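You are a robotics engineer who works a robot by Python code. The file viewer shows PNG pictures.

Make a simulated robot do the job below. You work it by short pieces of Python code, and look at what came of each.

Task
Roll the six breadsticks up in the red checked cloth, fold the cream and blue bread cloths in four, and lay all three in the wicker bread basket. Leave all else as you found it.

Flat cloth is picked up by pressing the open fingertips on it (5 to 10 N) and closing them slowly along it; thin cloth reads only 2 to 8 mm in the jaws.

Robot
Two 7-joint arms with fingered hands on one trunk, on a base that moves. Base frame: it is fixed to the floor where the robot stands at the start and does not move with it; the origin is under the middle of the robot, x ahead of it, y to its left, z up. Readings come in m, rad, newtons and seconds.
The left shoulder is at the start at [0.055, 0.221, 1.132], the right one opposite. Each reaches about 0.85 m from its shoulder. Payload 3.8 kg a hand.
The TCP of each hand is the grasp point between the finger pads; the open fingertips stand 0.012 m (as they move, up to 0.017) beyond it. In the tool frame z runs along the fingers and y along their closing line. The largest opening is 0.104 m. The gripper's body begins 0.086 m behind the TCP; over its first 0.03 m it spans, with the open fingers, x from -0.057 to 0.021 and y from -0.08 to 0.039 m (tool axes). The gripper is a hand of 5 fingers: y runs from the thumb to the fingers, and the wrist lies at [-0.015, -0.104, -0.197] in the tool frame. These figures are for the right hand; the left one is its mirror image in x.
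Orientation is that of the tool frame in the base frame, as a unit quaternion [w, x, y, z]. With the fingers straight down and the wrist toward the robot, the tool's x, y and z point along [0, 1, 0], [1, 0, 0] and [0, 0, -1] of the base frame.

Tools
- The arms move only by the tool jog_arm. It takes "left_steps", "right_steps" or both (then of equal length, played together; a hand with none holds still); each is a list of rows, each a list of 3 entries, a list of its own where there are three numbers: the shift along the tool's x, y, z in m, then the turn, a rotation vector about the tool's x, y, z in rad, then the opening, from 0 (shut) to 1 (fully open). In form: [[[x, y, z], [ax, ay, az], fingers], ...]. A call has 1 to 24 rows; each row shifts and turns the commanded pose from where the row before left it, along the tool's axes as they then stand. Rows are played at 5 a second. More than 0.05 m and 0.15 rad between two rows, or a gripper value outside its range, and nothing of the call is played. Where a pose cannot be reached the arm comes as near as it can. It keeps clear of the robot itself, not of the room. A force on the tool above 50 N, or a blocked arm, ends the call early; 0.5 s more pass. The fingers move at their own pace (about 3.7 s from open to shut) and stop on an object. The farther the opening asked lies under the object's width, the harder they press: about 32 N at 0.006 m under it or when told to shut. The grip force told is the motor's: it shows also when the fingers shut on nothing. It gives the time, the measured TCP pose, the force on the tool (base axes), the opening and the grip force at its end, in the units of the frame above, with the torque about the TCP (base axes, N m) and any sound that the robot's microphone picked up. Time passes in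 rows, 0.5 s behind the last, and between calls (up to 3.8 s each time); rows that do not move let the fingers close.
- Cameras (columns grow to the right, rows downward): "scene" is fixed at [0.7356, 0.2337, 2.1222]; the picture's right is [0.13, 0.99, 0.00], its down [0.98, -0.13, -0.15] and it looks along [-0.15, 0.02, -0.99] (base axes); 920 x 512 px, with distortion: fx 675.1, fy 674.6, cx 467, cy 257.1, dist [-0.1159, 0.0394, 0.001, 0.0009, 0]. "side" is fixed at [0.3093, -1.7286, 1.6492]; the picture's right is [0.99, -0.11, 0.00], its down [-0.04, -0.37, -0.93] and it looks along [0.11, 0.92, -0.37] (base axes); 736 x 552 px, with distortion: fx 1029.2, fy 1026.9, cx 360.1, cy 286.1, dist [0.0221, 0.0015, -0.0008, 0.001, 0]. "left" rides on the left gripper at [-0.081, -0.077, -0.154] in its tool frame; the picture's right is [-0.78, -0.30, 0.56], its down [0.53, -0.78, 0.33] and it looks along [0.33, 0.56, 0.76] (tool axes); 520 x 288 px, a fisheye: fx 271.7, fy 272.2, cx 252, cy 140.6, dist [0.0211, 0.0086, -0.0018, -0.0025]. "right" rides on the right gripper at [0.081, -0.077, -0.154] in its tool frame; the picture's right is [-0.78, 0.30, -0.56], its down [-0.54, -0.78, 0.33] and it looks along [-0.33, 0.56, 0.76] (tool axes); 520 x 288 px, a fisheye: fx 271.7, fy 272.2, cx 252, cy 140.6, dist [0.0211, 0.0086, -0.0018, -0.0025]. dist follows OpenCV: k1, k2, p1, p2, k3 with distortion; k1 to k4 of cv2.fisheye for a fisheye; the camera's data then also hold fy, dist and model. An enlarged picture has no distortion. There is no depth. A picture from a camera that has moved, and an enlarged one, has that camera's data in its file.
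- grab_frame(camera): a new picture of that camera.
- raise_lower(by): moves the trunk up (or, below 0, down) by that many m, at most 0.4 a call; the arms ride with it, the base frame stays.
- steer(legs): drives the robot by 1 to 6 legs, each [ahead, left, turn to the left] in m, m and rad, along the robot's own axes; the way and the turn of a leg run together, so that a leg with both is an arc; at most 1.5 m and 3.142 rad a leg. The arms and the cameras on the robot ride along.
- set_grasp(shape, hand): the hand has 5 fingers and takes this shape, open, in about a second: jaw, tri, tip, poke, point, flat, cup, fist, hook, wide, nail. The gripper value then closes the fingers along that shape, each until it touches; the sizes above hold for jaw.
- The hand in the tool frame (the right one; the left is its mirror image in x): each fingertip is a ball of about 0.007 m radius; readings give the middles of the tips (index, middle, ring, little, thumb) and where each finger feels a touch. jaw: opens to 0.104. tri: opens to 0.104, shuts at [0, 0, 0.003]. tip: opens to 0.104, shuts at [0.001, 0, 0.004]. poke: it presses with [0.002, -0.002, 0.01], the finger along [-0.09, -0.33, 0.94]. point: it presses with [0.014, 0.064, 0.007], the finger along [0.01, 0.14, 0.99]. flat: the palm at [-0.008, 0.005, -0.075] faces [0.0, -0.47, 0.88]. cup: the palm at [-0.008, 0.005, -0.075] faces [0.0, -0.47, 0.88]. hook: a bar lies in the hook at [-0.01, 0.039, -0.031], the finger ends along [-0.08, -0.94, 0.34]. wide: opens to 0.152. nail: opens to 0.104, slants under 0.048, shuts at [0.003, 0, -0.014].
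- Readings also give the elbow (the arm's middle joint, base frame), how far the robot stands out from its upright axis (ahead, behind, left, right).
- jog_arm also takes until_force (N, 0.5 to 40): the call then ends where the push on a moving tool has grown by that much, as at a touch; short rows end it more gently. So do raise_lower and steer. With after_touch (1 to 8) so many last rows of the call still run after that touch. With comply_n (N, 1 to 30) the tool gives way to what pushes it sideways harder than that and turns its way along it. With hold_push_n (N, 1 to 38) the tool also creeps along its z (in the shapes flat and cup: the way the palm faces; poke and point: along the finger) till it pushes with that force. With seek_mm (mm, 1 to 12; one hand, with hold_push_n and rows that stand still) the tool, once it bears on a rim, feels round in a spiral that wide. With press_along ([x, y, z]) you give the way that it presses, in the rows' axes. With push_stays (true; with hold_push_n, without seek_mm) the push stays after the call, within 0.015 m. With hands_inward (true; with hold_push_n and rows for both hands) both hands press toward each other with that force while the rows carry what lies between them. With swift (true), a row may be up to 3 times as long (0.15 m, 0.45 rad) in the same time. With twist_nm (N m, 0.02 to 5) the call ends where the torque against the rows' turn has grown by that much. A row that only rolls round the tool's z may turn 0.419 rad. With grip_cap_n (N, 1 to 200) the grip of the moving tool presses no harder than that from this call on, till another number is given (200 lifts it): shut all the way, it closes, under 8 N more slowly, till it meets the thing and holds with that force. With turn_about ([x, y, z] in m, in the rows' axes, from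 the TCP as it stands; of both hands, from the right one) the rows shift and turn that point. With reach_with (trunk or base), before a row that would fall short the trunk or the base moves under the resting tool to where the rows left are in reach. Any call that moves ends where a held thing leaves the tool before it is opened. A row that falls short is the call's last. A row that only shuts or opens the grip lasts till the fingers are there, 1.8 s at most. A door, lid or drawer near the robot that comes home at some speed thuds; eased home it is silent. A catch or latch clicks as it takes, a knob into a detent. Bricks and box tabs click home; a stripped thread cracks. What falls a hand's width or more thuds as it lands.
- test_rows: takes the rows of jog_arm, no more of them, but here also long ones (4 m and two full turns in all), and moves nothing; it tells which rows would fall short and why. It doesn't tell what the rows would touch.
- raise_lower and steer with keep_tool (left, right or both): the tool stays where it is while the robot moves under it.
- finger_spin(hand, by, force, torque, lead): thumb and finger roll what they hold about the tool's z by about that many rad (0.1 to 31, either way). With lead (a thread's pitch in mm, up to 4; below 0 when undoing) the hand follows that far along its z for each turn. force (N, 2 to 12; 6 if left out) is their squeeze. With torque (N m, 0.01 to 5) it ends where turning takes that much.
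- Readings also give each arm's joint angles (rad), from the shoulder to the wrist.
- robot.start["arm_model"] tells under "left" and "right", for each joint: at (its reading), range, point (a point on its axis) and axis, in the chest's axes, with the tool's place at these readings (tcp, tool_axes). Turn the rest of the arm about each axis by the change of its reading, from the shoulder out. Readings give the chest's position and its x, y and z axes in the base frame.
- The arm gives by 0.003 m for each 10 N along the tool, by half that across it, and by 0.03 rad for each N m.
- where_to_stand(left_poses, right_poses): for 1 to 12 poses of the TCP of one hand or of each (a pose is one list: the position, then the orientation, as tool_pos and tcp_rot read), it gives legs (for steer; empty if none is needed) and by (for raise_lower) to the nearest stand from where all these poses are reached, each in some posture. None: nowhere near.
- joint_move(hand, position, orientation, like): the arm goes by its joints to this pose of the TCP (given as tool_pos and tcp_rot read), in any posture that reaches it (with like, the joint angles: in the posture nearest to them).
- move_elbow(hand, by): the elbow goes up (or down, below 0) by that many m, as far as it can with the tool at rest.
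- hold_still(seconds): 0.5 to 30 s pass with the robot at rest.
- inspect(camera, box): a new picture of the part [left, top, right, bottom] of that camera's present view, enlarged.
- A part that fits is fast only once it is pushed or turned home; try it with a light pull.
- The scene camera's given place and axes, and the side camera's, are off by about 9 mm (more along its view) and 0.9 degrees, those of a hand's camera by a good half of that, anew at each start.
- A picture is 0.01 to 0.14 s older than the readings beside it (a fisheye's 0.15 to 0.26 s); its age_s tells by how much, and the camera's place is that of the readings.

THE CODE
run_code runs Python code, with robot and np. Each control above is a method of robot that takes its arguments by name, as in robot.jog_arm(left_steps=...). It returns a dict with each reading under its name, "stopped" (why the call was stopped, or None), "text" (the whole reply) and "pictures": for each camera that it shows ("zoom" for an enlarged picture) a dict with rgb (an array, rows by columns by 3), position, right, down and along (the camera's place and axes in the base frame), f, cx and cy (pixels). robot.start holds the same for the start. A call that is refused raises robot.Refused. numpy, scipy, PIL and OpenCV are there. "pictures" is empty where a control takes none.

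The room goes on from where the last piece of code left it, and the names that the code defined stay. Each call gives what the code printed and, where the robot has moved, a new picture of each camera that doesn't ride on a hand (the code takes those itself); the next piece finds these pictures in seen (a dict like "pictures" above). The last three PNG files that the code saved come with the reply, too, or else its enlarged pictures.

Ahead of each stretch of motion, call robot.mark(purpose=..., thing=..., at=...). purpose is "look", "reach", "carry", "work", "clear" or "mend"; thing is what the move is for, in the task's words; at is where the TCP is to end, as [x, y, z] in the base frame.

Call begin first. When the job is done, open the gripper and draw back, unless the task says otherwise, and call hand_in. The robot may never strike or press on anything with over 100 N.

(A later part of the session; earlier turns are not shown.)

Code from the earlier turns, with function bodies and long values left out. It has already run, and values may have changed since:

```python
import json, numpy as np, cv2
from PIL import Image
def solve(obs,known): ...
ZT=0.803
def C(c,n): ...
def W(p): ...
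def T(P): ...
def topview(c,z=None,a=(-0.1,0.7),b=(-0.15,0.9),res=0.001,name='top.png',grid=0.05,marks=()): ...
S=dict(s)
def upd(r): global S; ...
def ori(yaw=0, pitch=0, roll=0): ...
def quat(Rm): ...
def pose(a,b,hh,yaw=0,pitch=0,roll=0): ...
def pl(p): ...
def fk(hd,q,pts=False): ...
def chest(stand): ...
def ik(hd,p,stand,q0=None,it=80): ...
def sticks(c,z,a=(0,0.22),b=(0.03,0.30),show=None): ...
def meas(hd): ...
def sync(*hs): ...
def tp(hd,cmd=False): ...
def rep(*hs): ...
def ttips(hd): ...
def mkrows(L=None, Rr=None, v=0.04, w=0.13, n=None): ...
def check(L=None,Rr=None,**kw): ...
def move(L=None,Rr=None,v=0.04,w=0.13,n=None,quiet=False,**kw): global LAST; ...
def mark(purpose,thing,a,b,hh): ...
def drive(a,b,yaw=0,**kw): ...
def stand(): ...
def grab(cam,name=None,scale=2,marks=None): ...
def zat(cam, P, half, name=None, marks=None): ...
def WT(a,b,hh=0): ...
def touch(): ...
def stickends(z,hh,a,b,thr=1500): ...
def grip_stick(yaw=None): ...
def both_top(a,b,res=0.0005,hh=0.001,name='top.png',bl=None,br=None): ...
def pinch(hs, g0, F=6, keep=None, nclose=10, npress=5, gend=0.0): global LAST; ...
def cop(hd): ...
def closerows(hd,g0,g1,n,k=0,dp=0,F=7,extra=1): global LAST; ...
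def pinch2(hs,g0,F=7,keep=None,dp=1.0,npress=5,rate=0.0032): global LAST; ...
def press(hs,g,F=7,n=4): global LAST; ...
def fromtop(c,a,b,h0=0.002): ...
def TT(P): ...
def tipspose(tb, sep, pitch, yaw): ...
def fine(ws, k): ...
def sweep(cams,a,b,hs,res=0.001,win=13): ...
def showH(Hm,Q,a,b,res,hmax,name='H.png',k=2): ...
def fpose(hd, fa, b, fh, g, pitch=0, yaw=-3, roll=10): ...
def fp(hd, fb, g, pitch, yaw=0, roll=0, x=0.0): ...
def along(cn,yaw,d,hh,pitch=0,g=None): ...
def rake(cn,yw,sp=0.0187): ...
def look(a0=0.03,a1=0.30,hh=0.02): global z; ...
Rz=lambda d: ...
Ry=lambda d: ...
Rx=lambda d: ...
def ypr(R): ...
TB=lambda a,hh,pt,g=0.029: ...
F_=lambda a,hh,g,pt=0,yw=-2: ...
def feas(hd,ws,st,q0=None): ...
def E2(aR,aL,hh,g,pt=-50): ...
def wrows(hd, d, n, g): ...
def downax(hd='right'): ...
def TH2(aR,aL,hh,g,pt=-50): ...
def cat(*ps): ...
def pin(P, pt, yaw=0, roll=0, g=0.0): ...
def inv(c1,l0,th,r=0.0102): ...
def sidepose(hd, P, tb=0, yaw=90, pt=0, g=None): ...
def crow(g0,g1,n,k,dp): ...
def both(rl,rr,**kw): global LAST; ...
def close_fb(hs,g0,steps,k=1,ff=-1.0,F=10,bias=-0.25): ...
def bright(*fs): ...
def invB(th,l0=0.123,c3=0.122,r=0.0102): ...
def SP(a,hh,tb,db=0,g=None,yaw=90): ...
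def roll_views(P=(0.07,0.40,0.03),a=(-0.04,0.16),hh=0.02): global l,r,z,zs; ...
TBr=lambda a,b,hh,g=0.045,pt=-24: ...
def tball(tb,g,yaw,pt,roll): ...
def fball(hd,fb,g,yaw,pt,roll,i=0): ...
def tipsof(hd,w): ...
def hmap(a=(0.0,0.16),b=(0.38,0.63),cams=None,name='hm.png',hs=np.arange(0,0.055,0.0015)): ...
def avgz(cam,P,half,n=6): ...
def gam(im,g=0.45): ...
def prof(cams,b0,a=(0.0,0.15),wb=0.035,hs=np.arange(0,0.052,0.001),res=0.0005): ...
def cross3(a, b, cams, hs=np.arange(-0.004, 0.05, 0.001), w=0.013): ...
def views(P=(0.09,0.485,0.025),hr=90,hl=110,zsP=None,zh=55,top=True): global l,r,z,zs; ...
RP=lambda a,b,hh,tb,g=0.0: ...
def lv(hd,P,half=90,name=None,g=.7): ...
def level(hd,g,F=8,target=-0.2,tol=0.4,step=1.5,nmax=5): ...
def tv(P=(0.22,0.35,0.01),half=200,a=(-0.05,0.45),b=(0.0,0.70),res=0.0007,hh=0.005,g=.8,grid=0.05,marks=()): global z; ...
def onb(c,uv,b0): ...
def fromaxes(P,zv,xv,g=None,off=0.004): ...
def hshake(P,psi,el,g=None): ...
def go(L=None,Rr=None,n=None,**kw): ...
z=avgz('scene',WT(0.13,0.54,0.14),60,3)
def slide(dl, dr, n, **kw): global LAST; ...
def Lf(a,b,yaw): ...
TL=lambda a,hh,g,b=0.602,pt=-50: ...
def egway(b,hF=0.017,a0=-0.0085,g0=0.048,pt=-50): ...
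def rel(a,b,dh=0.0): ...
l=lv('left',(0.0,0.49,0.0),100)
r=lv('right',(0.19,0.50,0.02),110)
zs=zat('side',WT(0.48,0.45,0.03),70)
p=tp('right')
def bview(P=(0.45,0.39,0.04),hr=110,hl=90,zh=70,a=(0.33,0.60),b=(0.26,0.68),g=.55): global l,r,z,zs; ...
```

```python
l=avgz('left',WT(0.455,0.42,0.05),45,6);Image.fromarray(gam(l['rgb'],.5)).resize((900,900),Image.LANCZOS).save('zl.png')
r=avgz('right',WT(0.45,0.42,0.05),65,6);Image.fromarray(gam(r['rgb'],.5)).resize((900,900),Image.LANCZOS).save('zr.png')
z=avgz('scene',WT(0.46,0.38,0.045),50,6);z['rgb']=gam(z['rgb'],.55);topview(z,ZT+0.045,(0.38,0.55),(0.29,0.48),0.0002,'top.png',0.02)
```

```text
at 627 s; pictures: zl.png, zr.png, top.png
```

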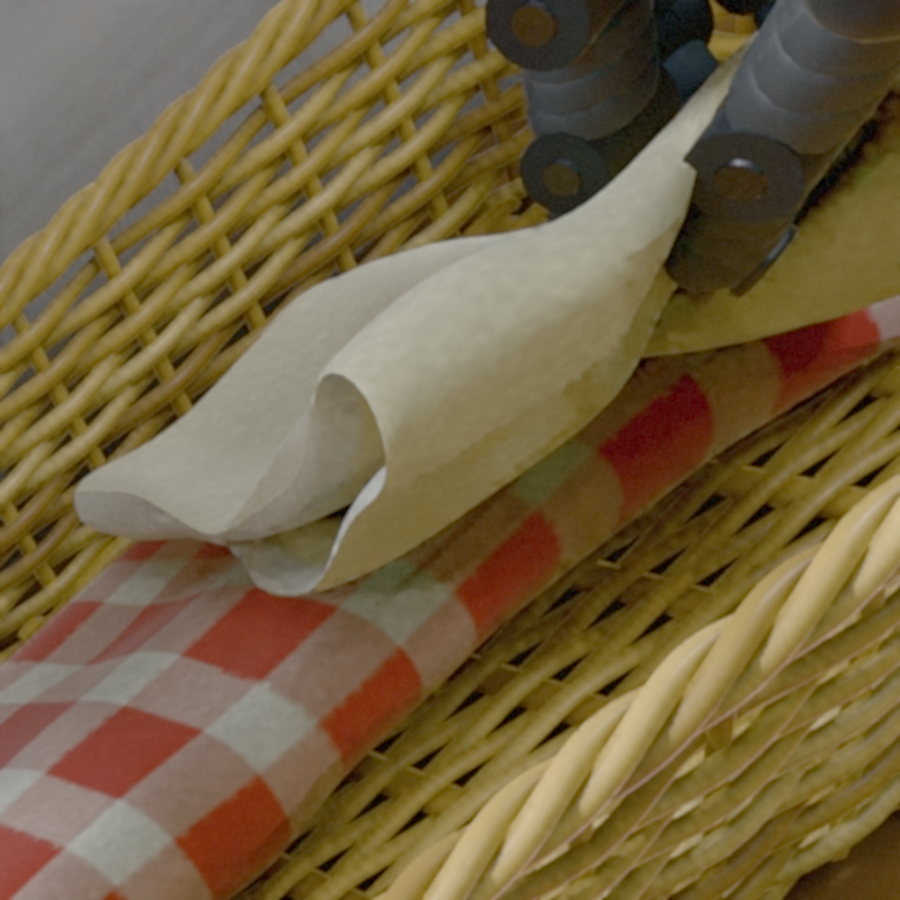

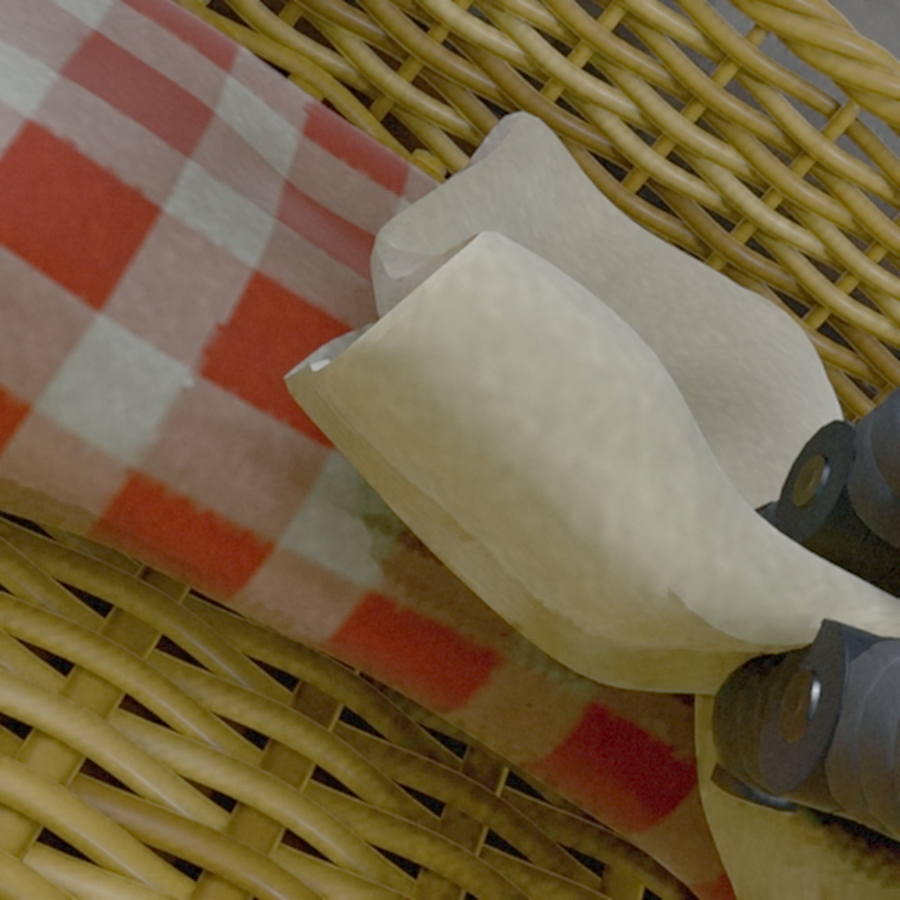

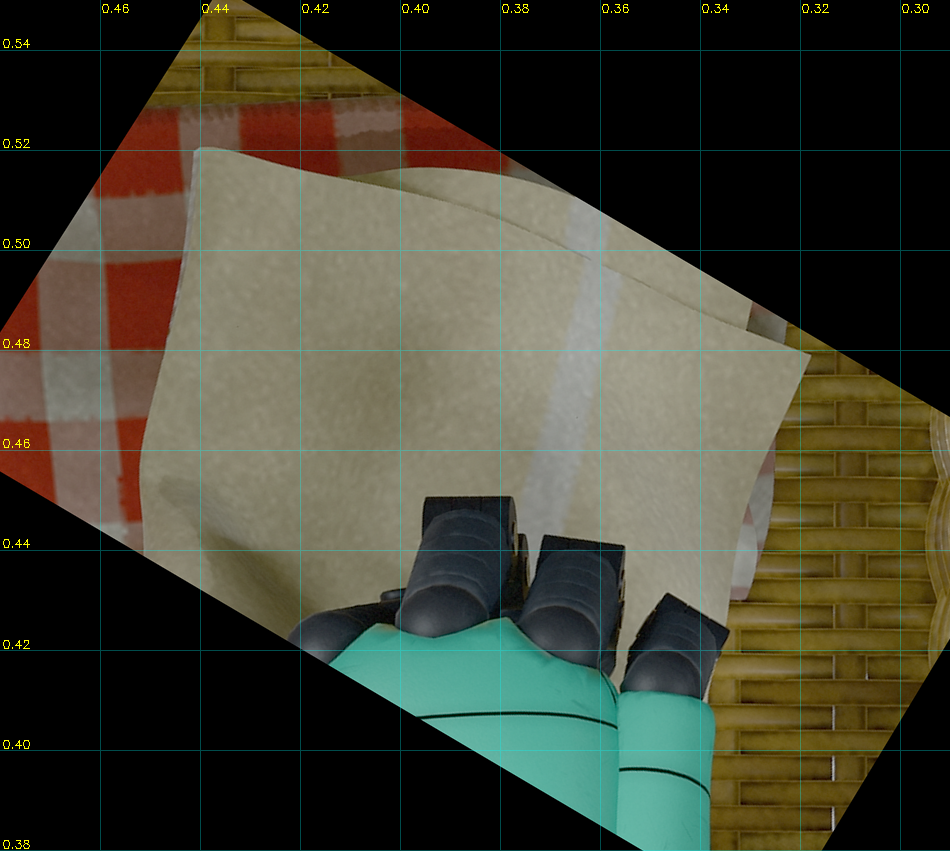

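```python
mark('mend','folded cream bread cloth',0.47,0.386,0.165)
go(Rr=[pin((0.44,0.386,0.125),-14,6),pin((0.47,0.386,0.165),-8,8)],n=[3,3])
bview((0.47,0.39,0.11),zh=75)
```

```text
R [0.4693 0.3859 0.1702] [ 7.7 -8.  -0.2] gap 0.0 grip 14.9 F [-0.  -0.3 -0.7] q [1.68, 0.1, -1.37, 0.74, 0.98, -0.99, 0.6]
at 630 s; pictures: scene, side, v.png, zs.png, top.png
```

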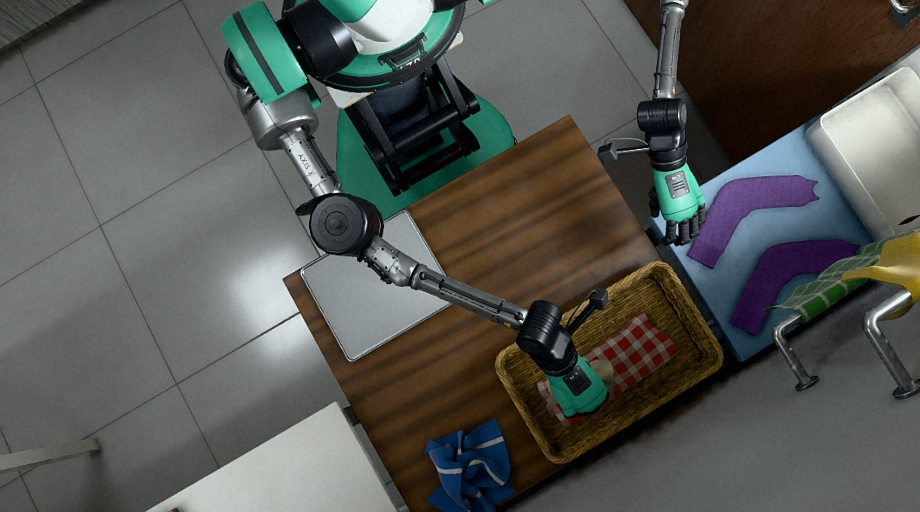

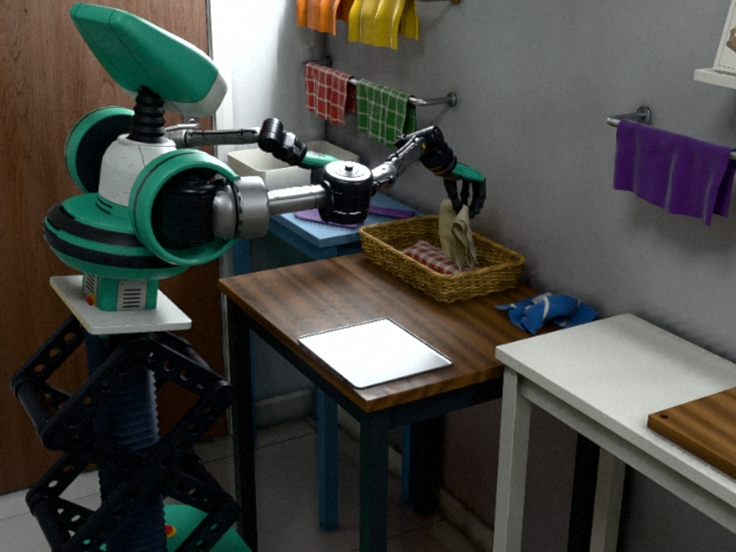

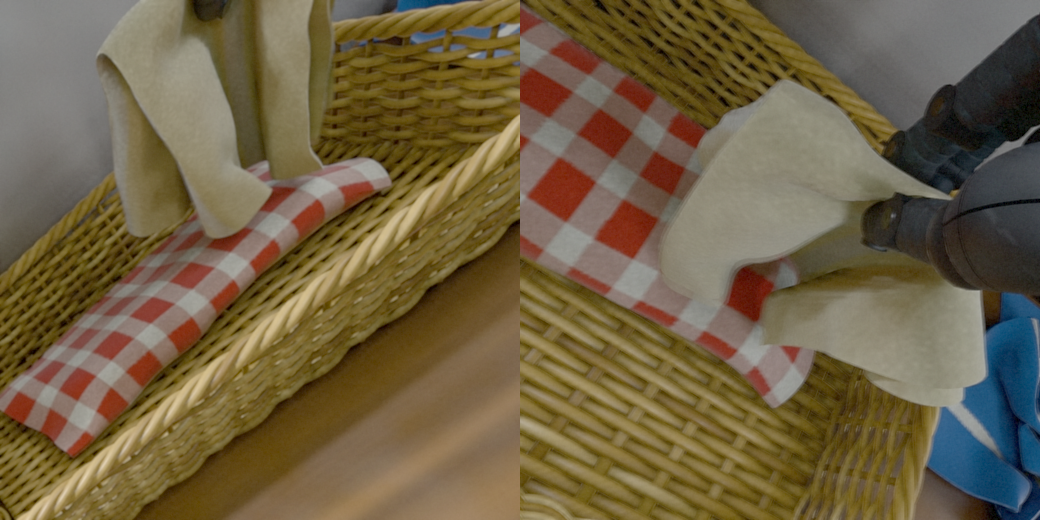

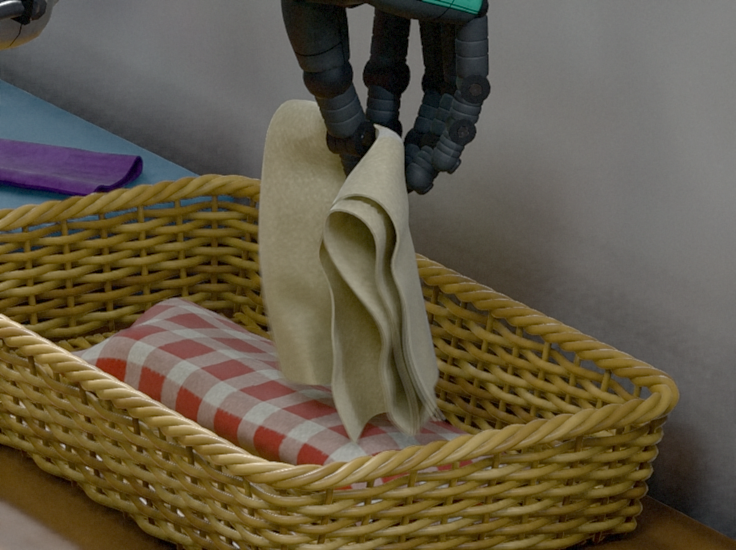

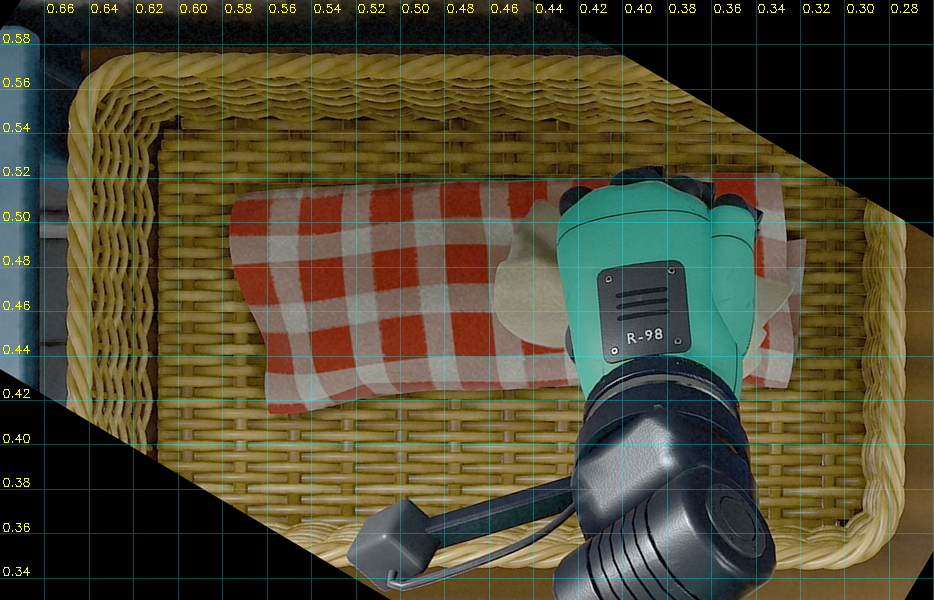

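```python
mark('carry','folded cream bread cloth',0.49,0.386,0.06)
go(Rr=[pin((0.42,0.386,0.195),-8,8),pin((0.335,0.386,0.19),-4,9),pin((0.315,0.386,0.155),0,10),pin((0.33,0.386,0.135),3,10),pin((0.37,0.386,0.118),6,10),pin((0.402,0.386,0.095),8,10)],n=[2,3,2,2,3,3])
bview((0.36,0.39,0.08),zh=70,a=(0.26,0.53))
```

```text
R [0.4033 0.3863 0.0995] [ 9.8  8.  -0. ] gap 0.0 grip 15.3 F [-0.  -0.1 -0.2] q [1.62, 0.14, -1.41, 0.84, 1.13, -1.17, 0.56]
at 634 s; pictures: scene, side, v.png, zs.png, top.png
```

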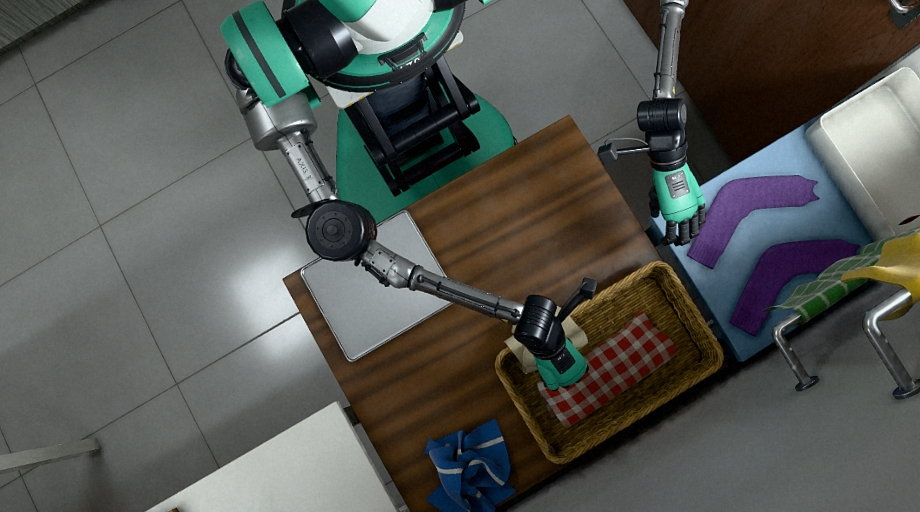

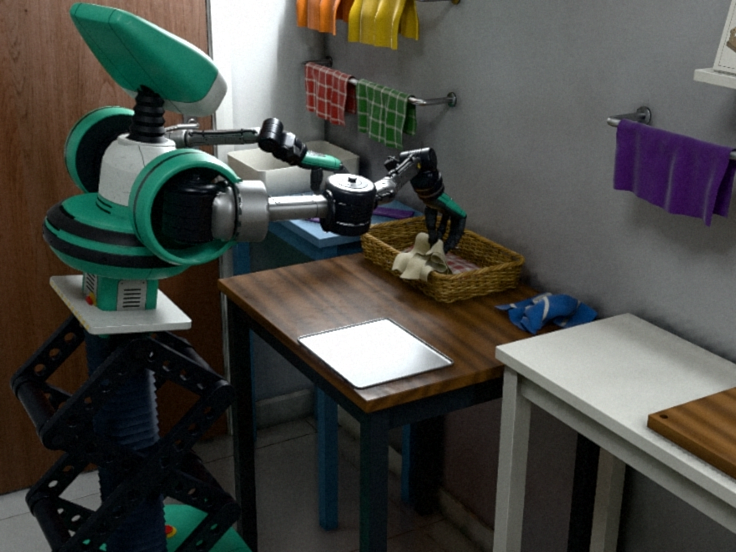

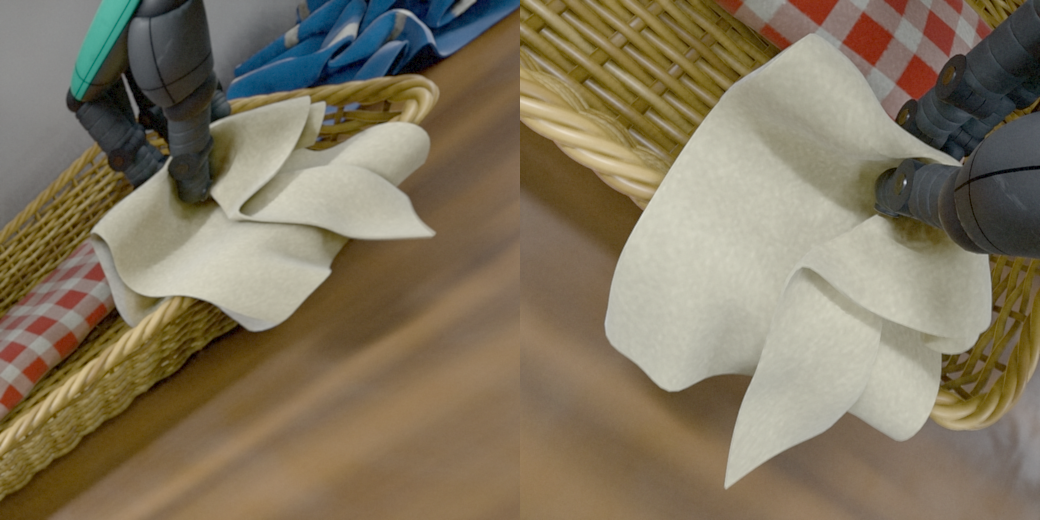

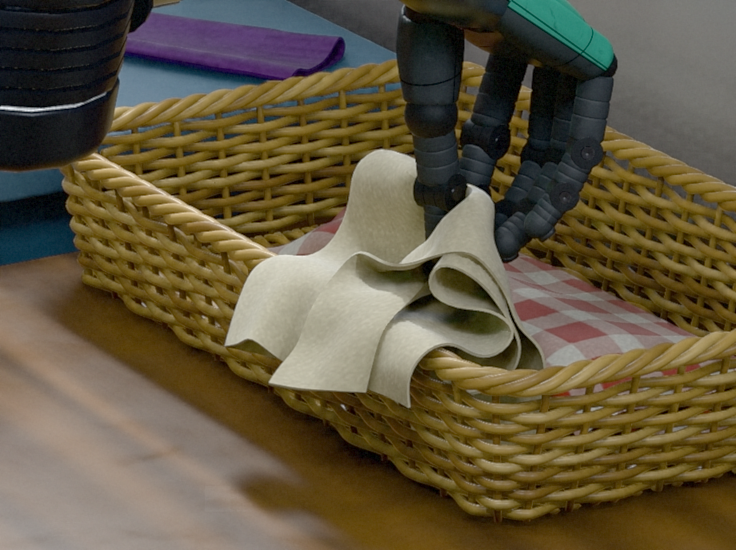

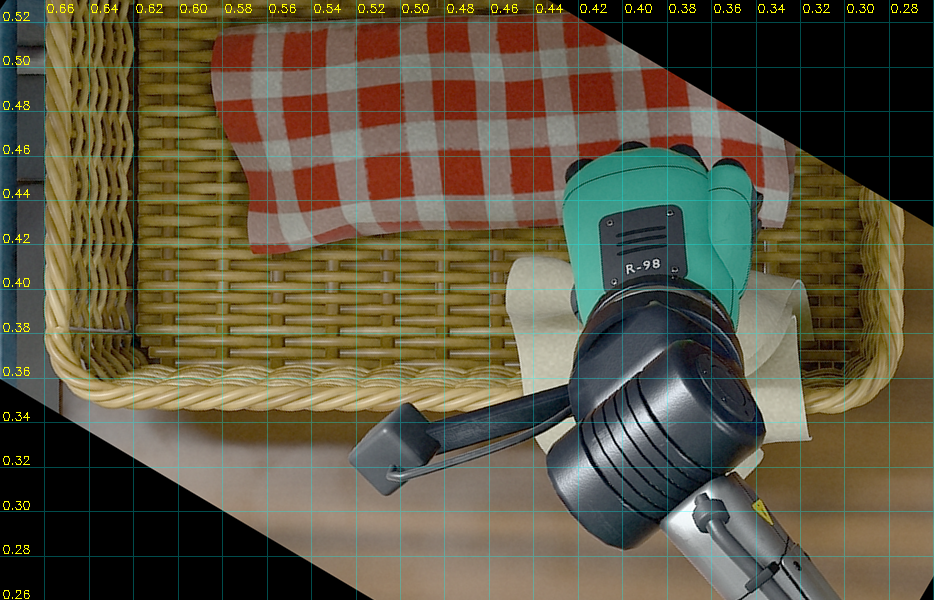

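```python
go(Rr=[pin((0.425,0.388,0.105),3,10),pin((0.455,0.39,0.097),-3,10)],n=[2,3])
bview((0.42,0.39,0.06),zh=70,a=(0.30,0.57))
```

```text
R [0.4548 0.3901 0.1021] [10.1 -3.  -0.1] gap 0.0 grip 15.5 F [ 0.1  0.2 -0.4] q [1.6, 0.08, -1.41, 0.7, 1.03, -0.95, 0.54]
at 636 s; pictures: scene, side, v.png, zs.png, top.png
```

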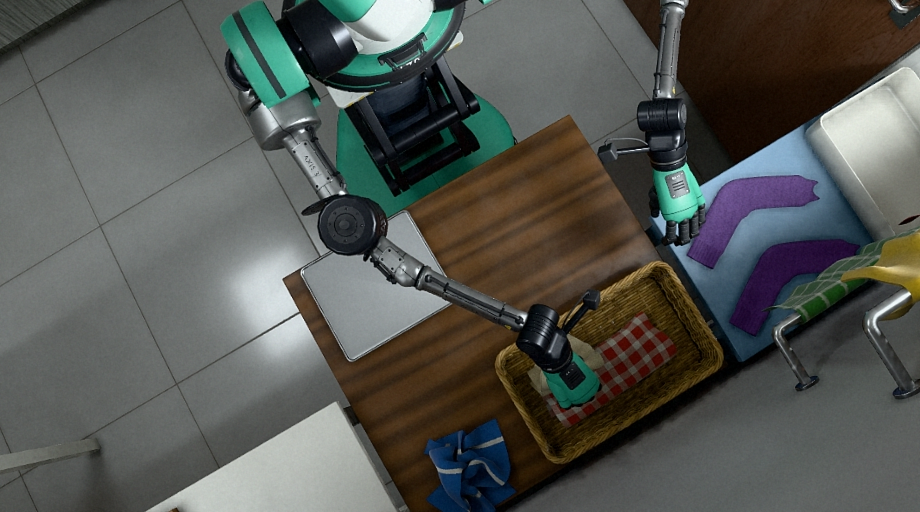

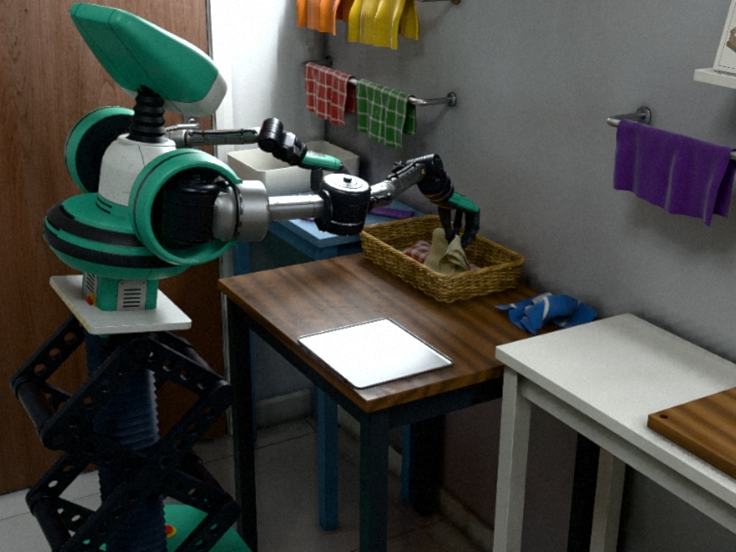

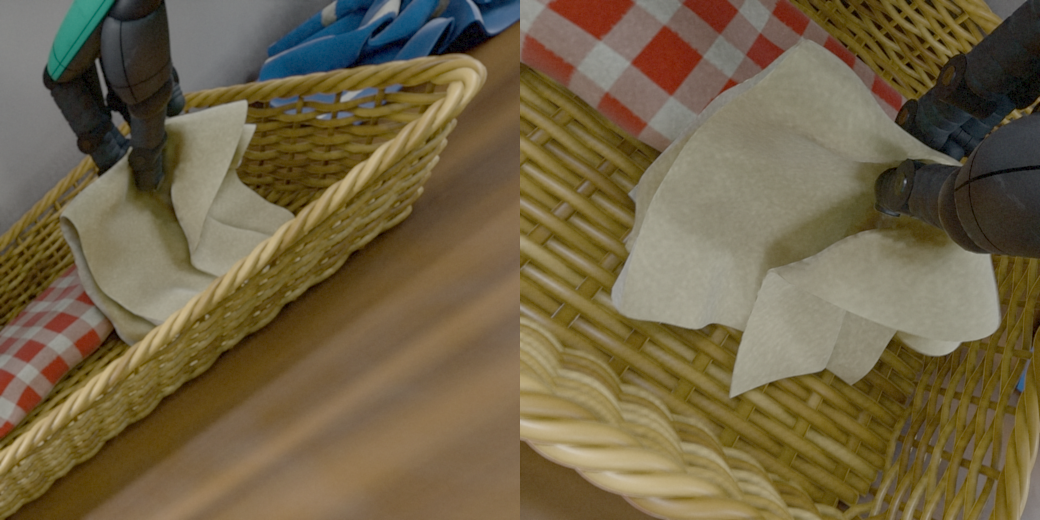

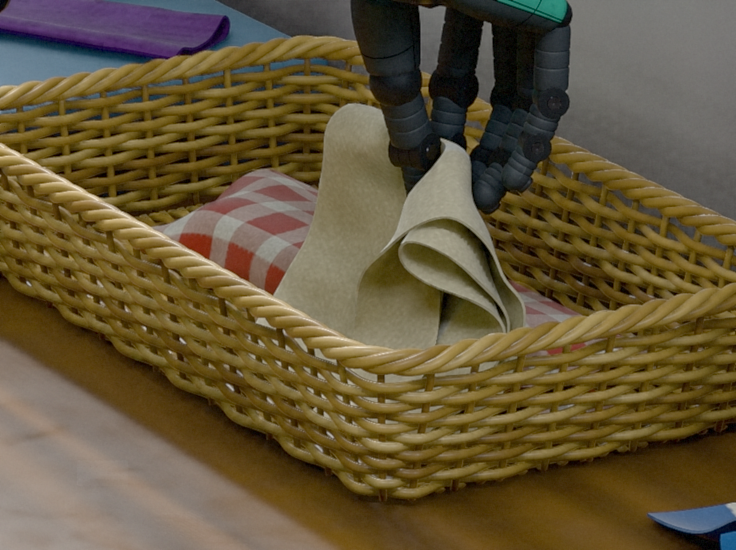

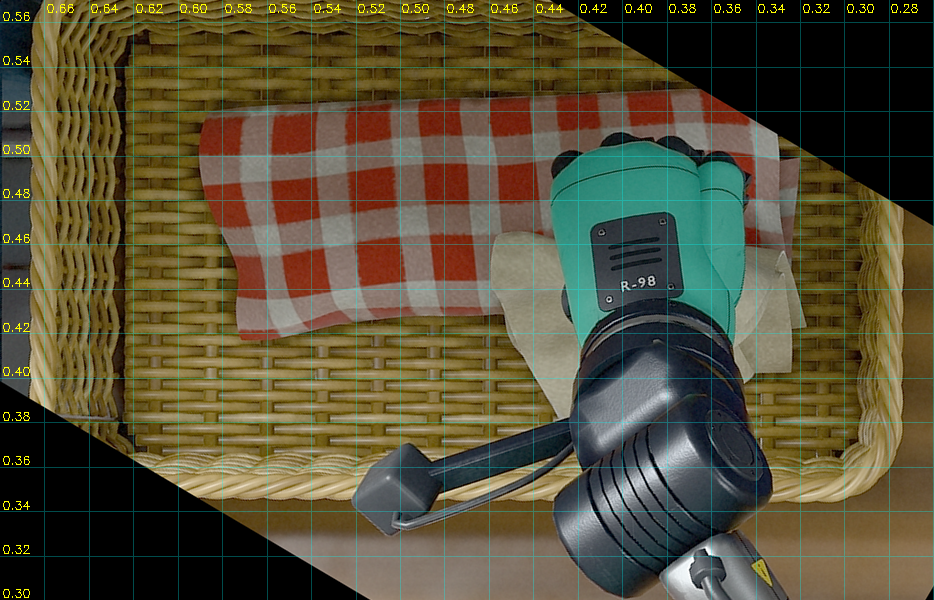

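```python
mark('mend','folded cream bread cloth',0.0,0.49,0.018)
go(Rr=[pin((0.445,0.39,0.15),-20,8),pin((0.41,0.40,0.205),-50,6)],n=[3,5])
drive(-0.48,0.483,0);rep()
p=tp('right');views((p[0]+0.02,p[1],p[2]-0.055),zh=65,hr=110,zsP=(p[0]+0.02,p[1],p[2]-0.055))
```

```text
R [0.4064 0.4    0.2088] [  6.2 -50.2  -0.2] gap 0.0 grip 15.1 F [ 0.1 -0.2 -0.8] q [1.51, 0.49, -1.52, 1.65, -0.16, -1.04, 1.58]
stand [-0.4799  0.4893] -0.3 None
L [0.1083 0.7397 0.1502] [-10. -15.   0.] gap 0.038 grip 0.0 F [0.1 0.5 0.2] q [1.27, 1.21, -1.1, 1.96, 0.91, -0.91, 0.7]
R [0.2109 0.4772 0.21  ] [  6.1 -50.3  -0.3] gap 0.0 grip 15.4 F [ 0.1 -0.4 -0.5] q [1.51, 0.49, -1.52, 1.65, -0.16, -1.04, 1.58]
at 640 s; pictures: scene, side, v.png, zs.png, top.png
```

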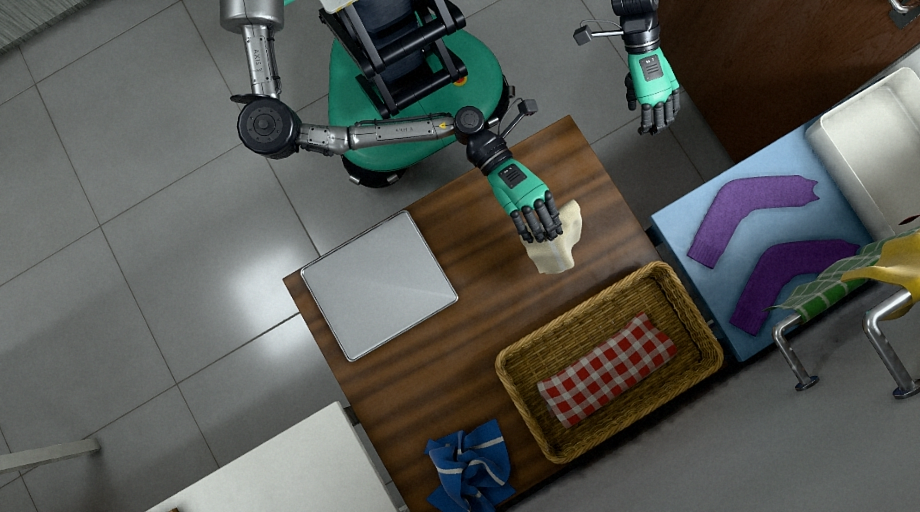

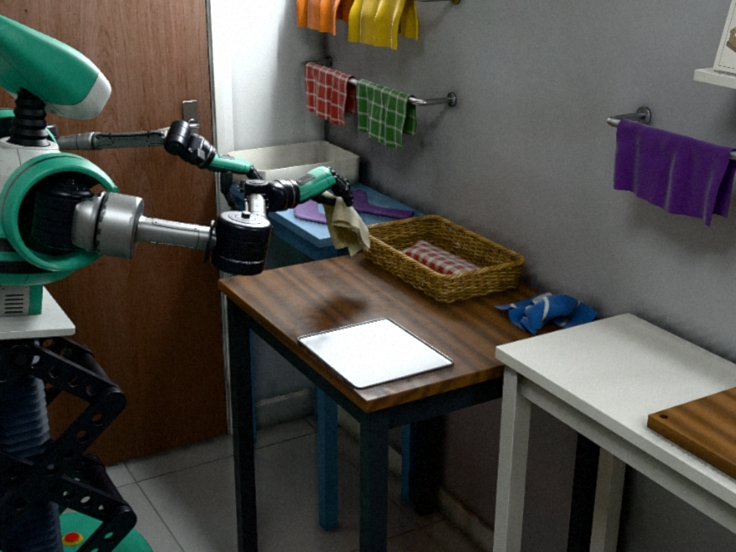

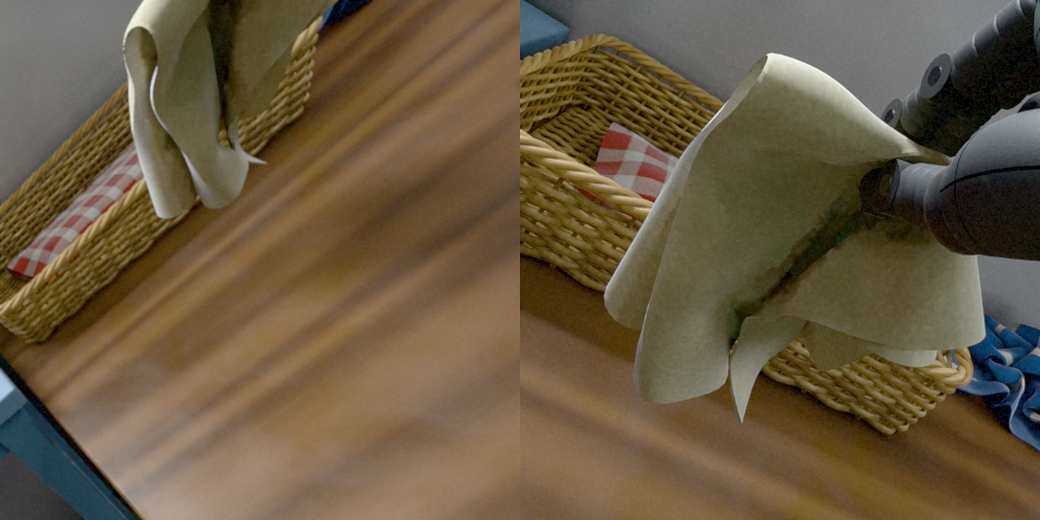

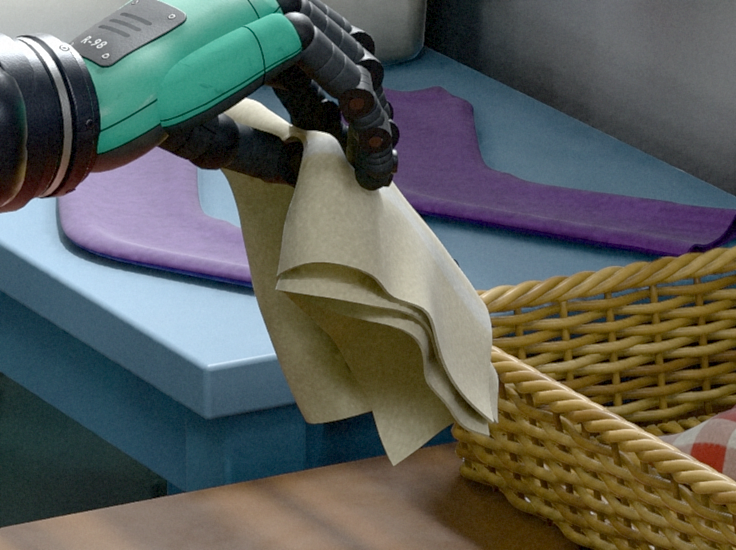

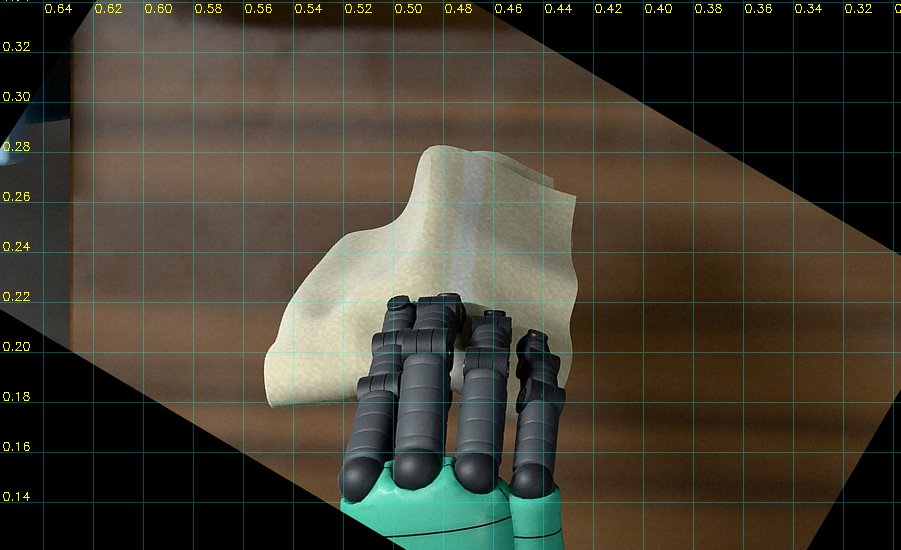

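```python
go(Rr=[pin((0.18,0.435,0.135),-50,6,8),pin((0.168,0.45,0.115),-50,6,8),pin((0.148,0.478,0.102),-50,6,8),pin((0.122,0.495,0.088),-50,6,5)],n=[3,2,3,3])
views((0.16,0.49,0.04),zh=60,hr=110,zsP=(0.16,0.47,0.04))
```

```text
R [0.12   0.4937 0.0907] [  5.9 -49.6   5. ] gap 0.0 grip 15.3 F [ 0.4 -0.4 -0.5] q [1.23, 0.52, -1.6, 1.82, -0.48, -1.23, 1.8]
at 643 s; pictures: scene, side, v.png, zs.png, top.png
```

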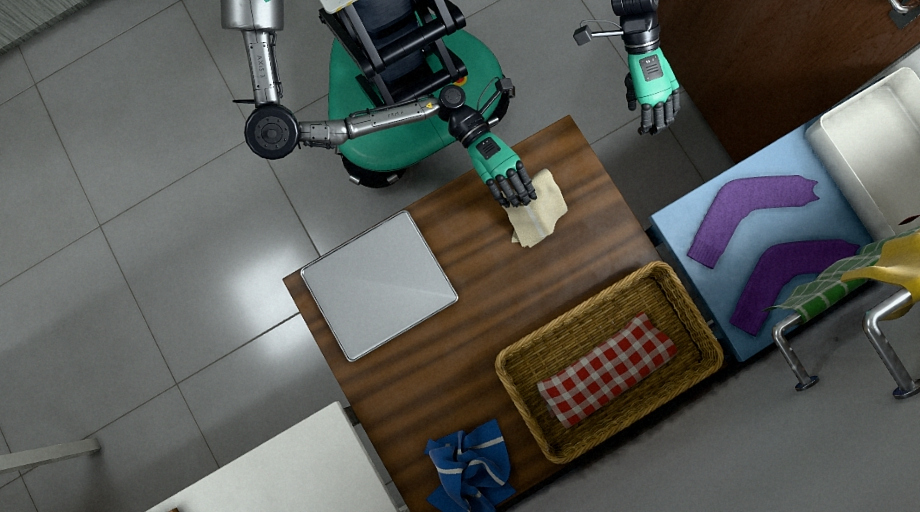

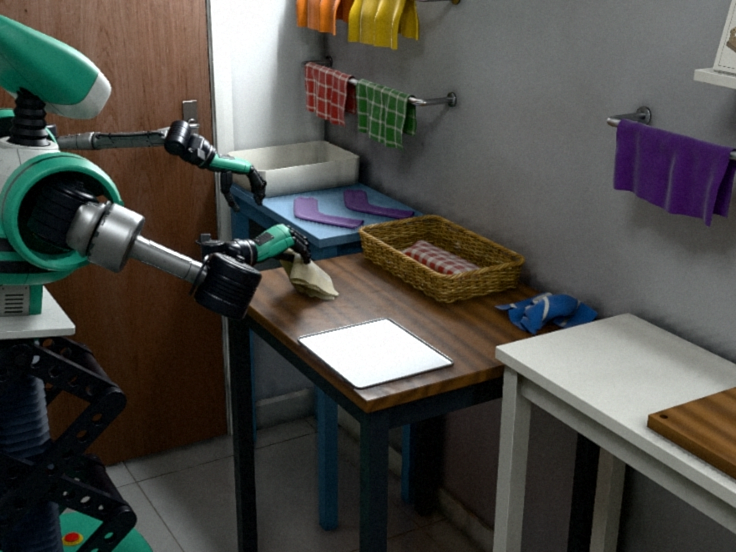

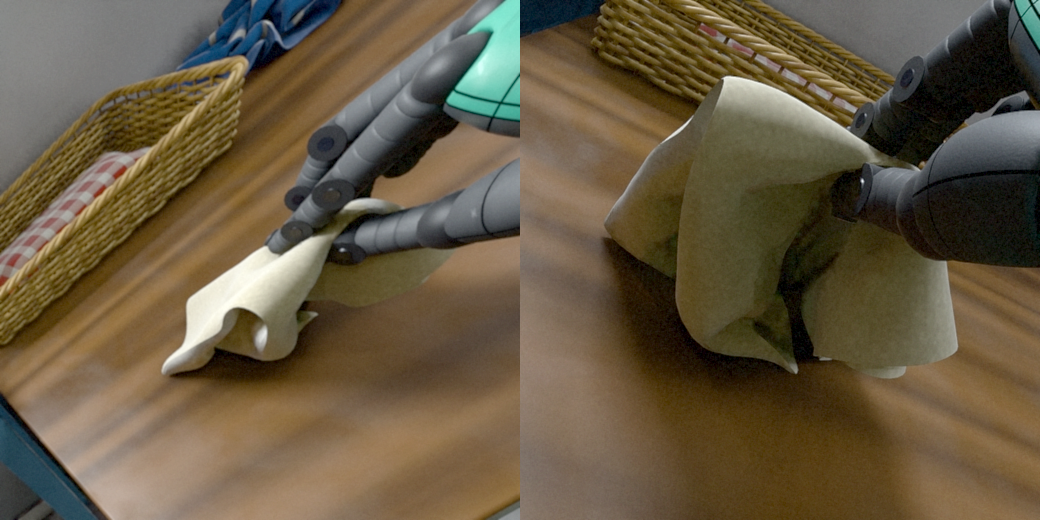

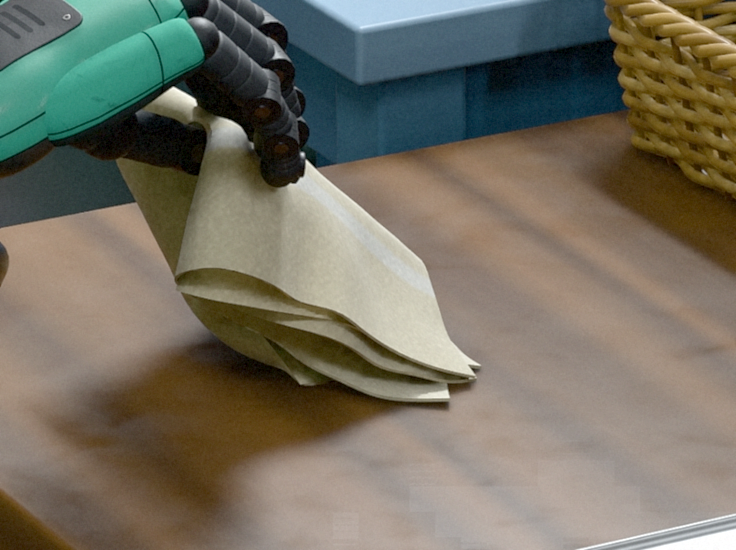

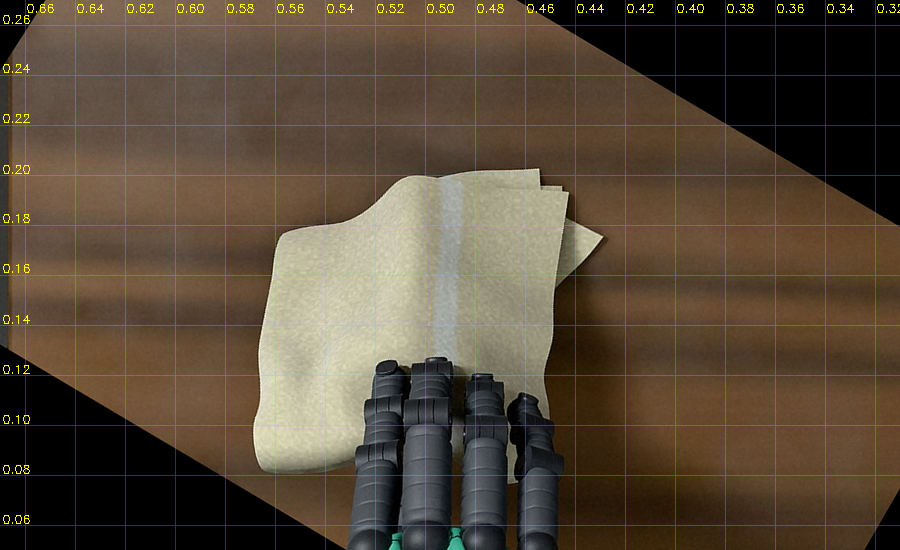

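```python
go(Rr=[pin((0.112,0.49,0.098),-50,6,24)],n=[4])
views((0.15,0.50,0.04),zh=60,hr=110,zsP=(0.15,0.48,0.04))
```

```text
R [0.1105 0.4882 0.1003] [  6.  -49.6  24.2] gap 0.0 grip 15.1 F [ 0.  -0.4 -0.6] q [1.15, 0.59, -1.53, 1.88, -0.53, -1.18, 2.09]
at 645 s; pictures: scene, side, v.png, zs.png, top.png
```

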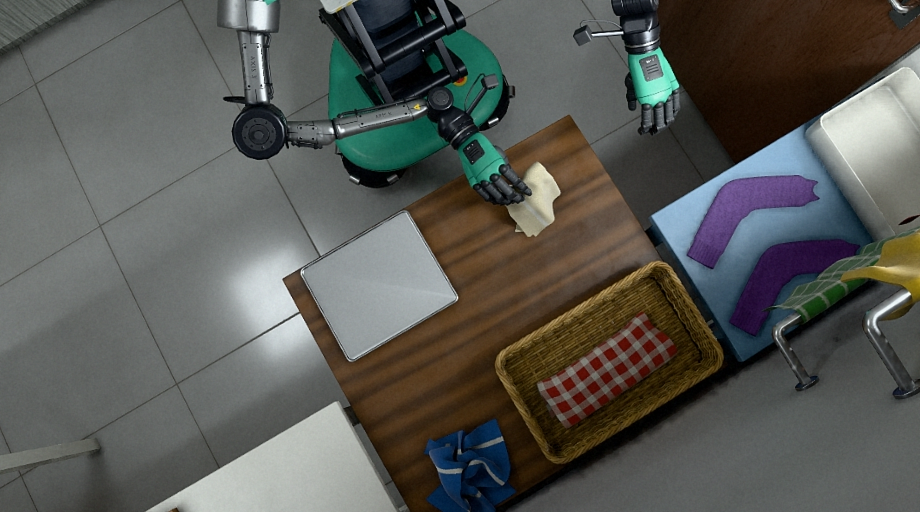

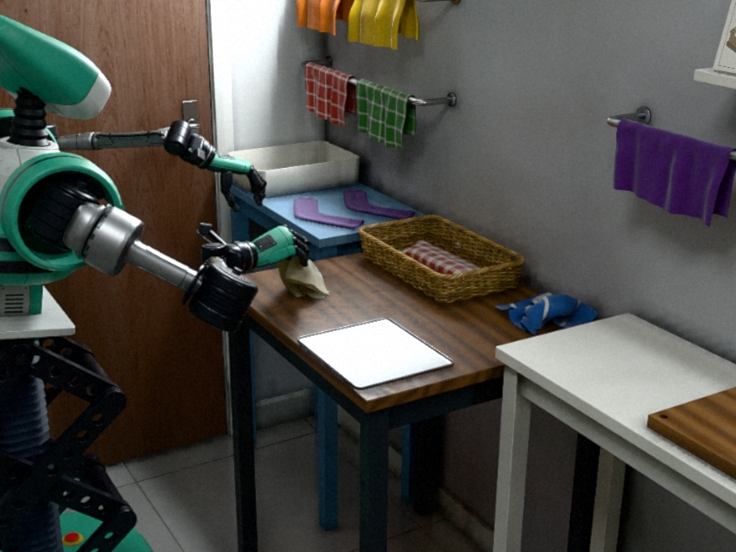

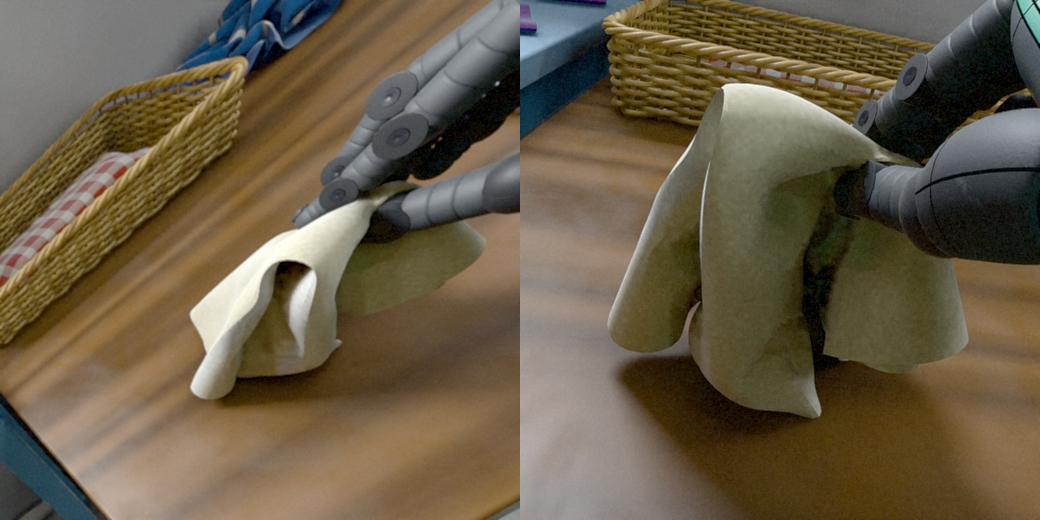

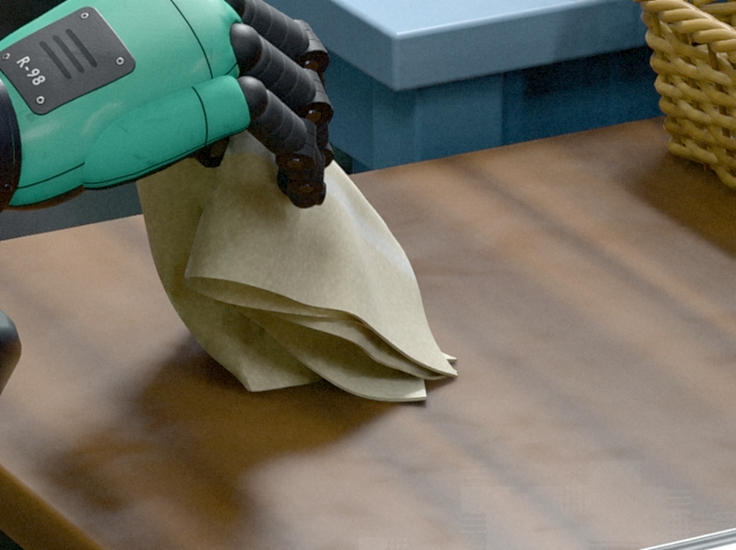

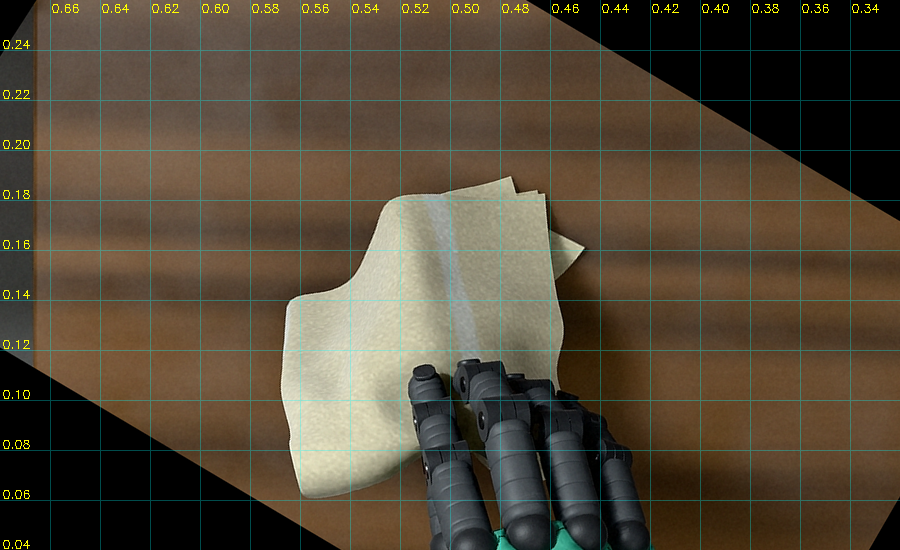

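```python
go(Rr=[pin((0.112,0.50,0.112),-50,4,24),pin((0.10,0.478,0.10),-50,2,18),pin((0.08,0.455,0.084),-50,0,8),pin((0.055,0.447,0.066),-50,0,0)],n=[2,2,3,3])
views((0.11,0.47,0.03),zh=60,hr=110,zsP=(0.11,0.45,0.03))
```

```text
R [0.0528 0.447  0.0688] [ -0.  -49.9   0.2] gap 0.0 grip 14.9 F [ 0.2 -0.3 -0.6] q [1.15, 0.63, -1.68, 2.03, -0.59, -1.47, 1.74]
at 648 s; pictures: scene, side, v.png, zs.png, top.png
```

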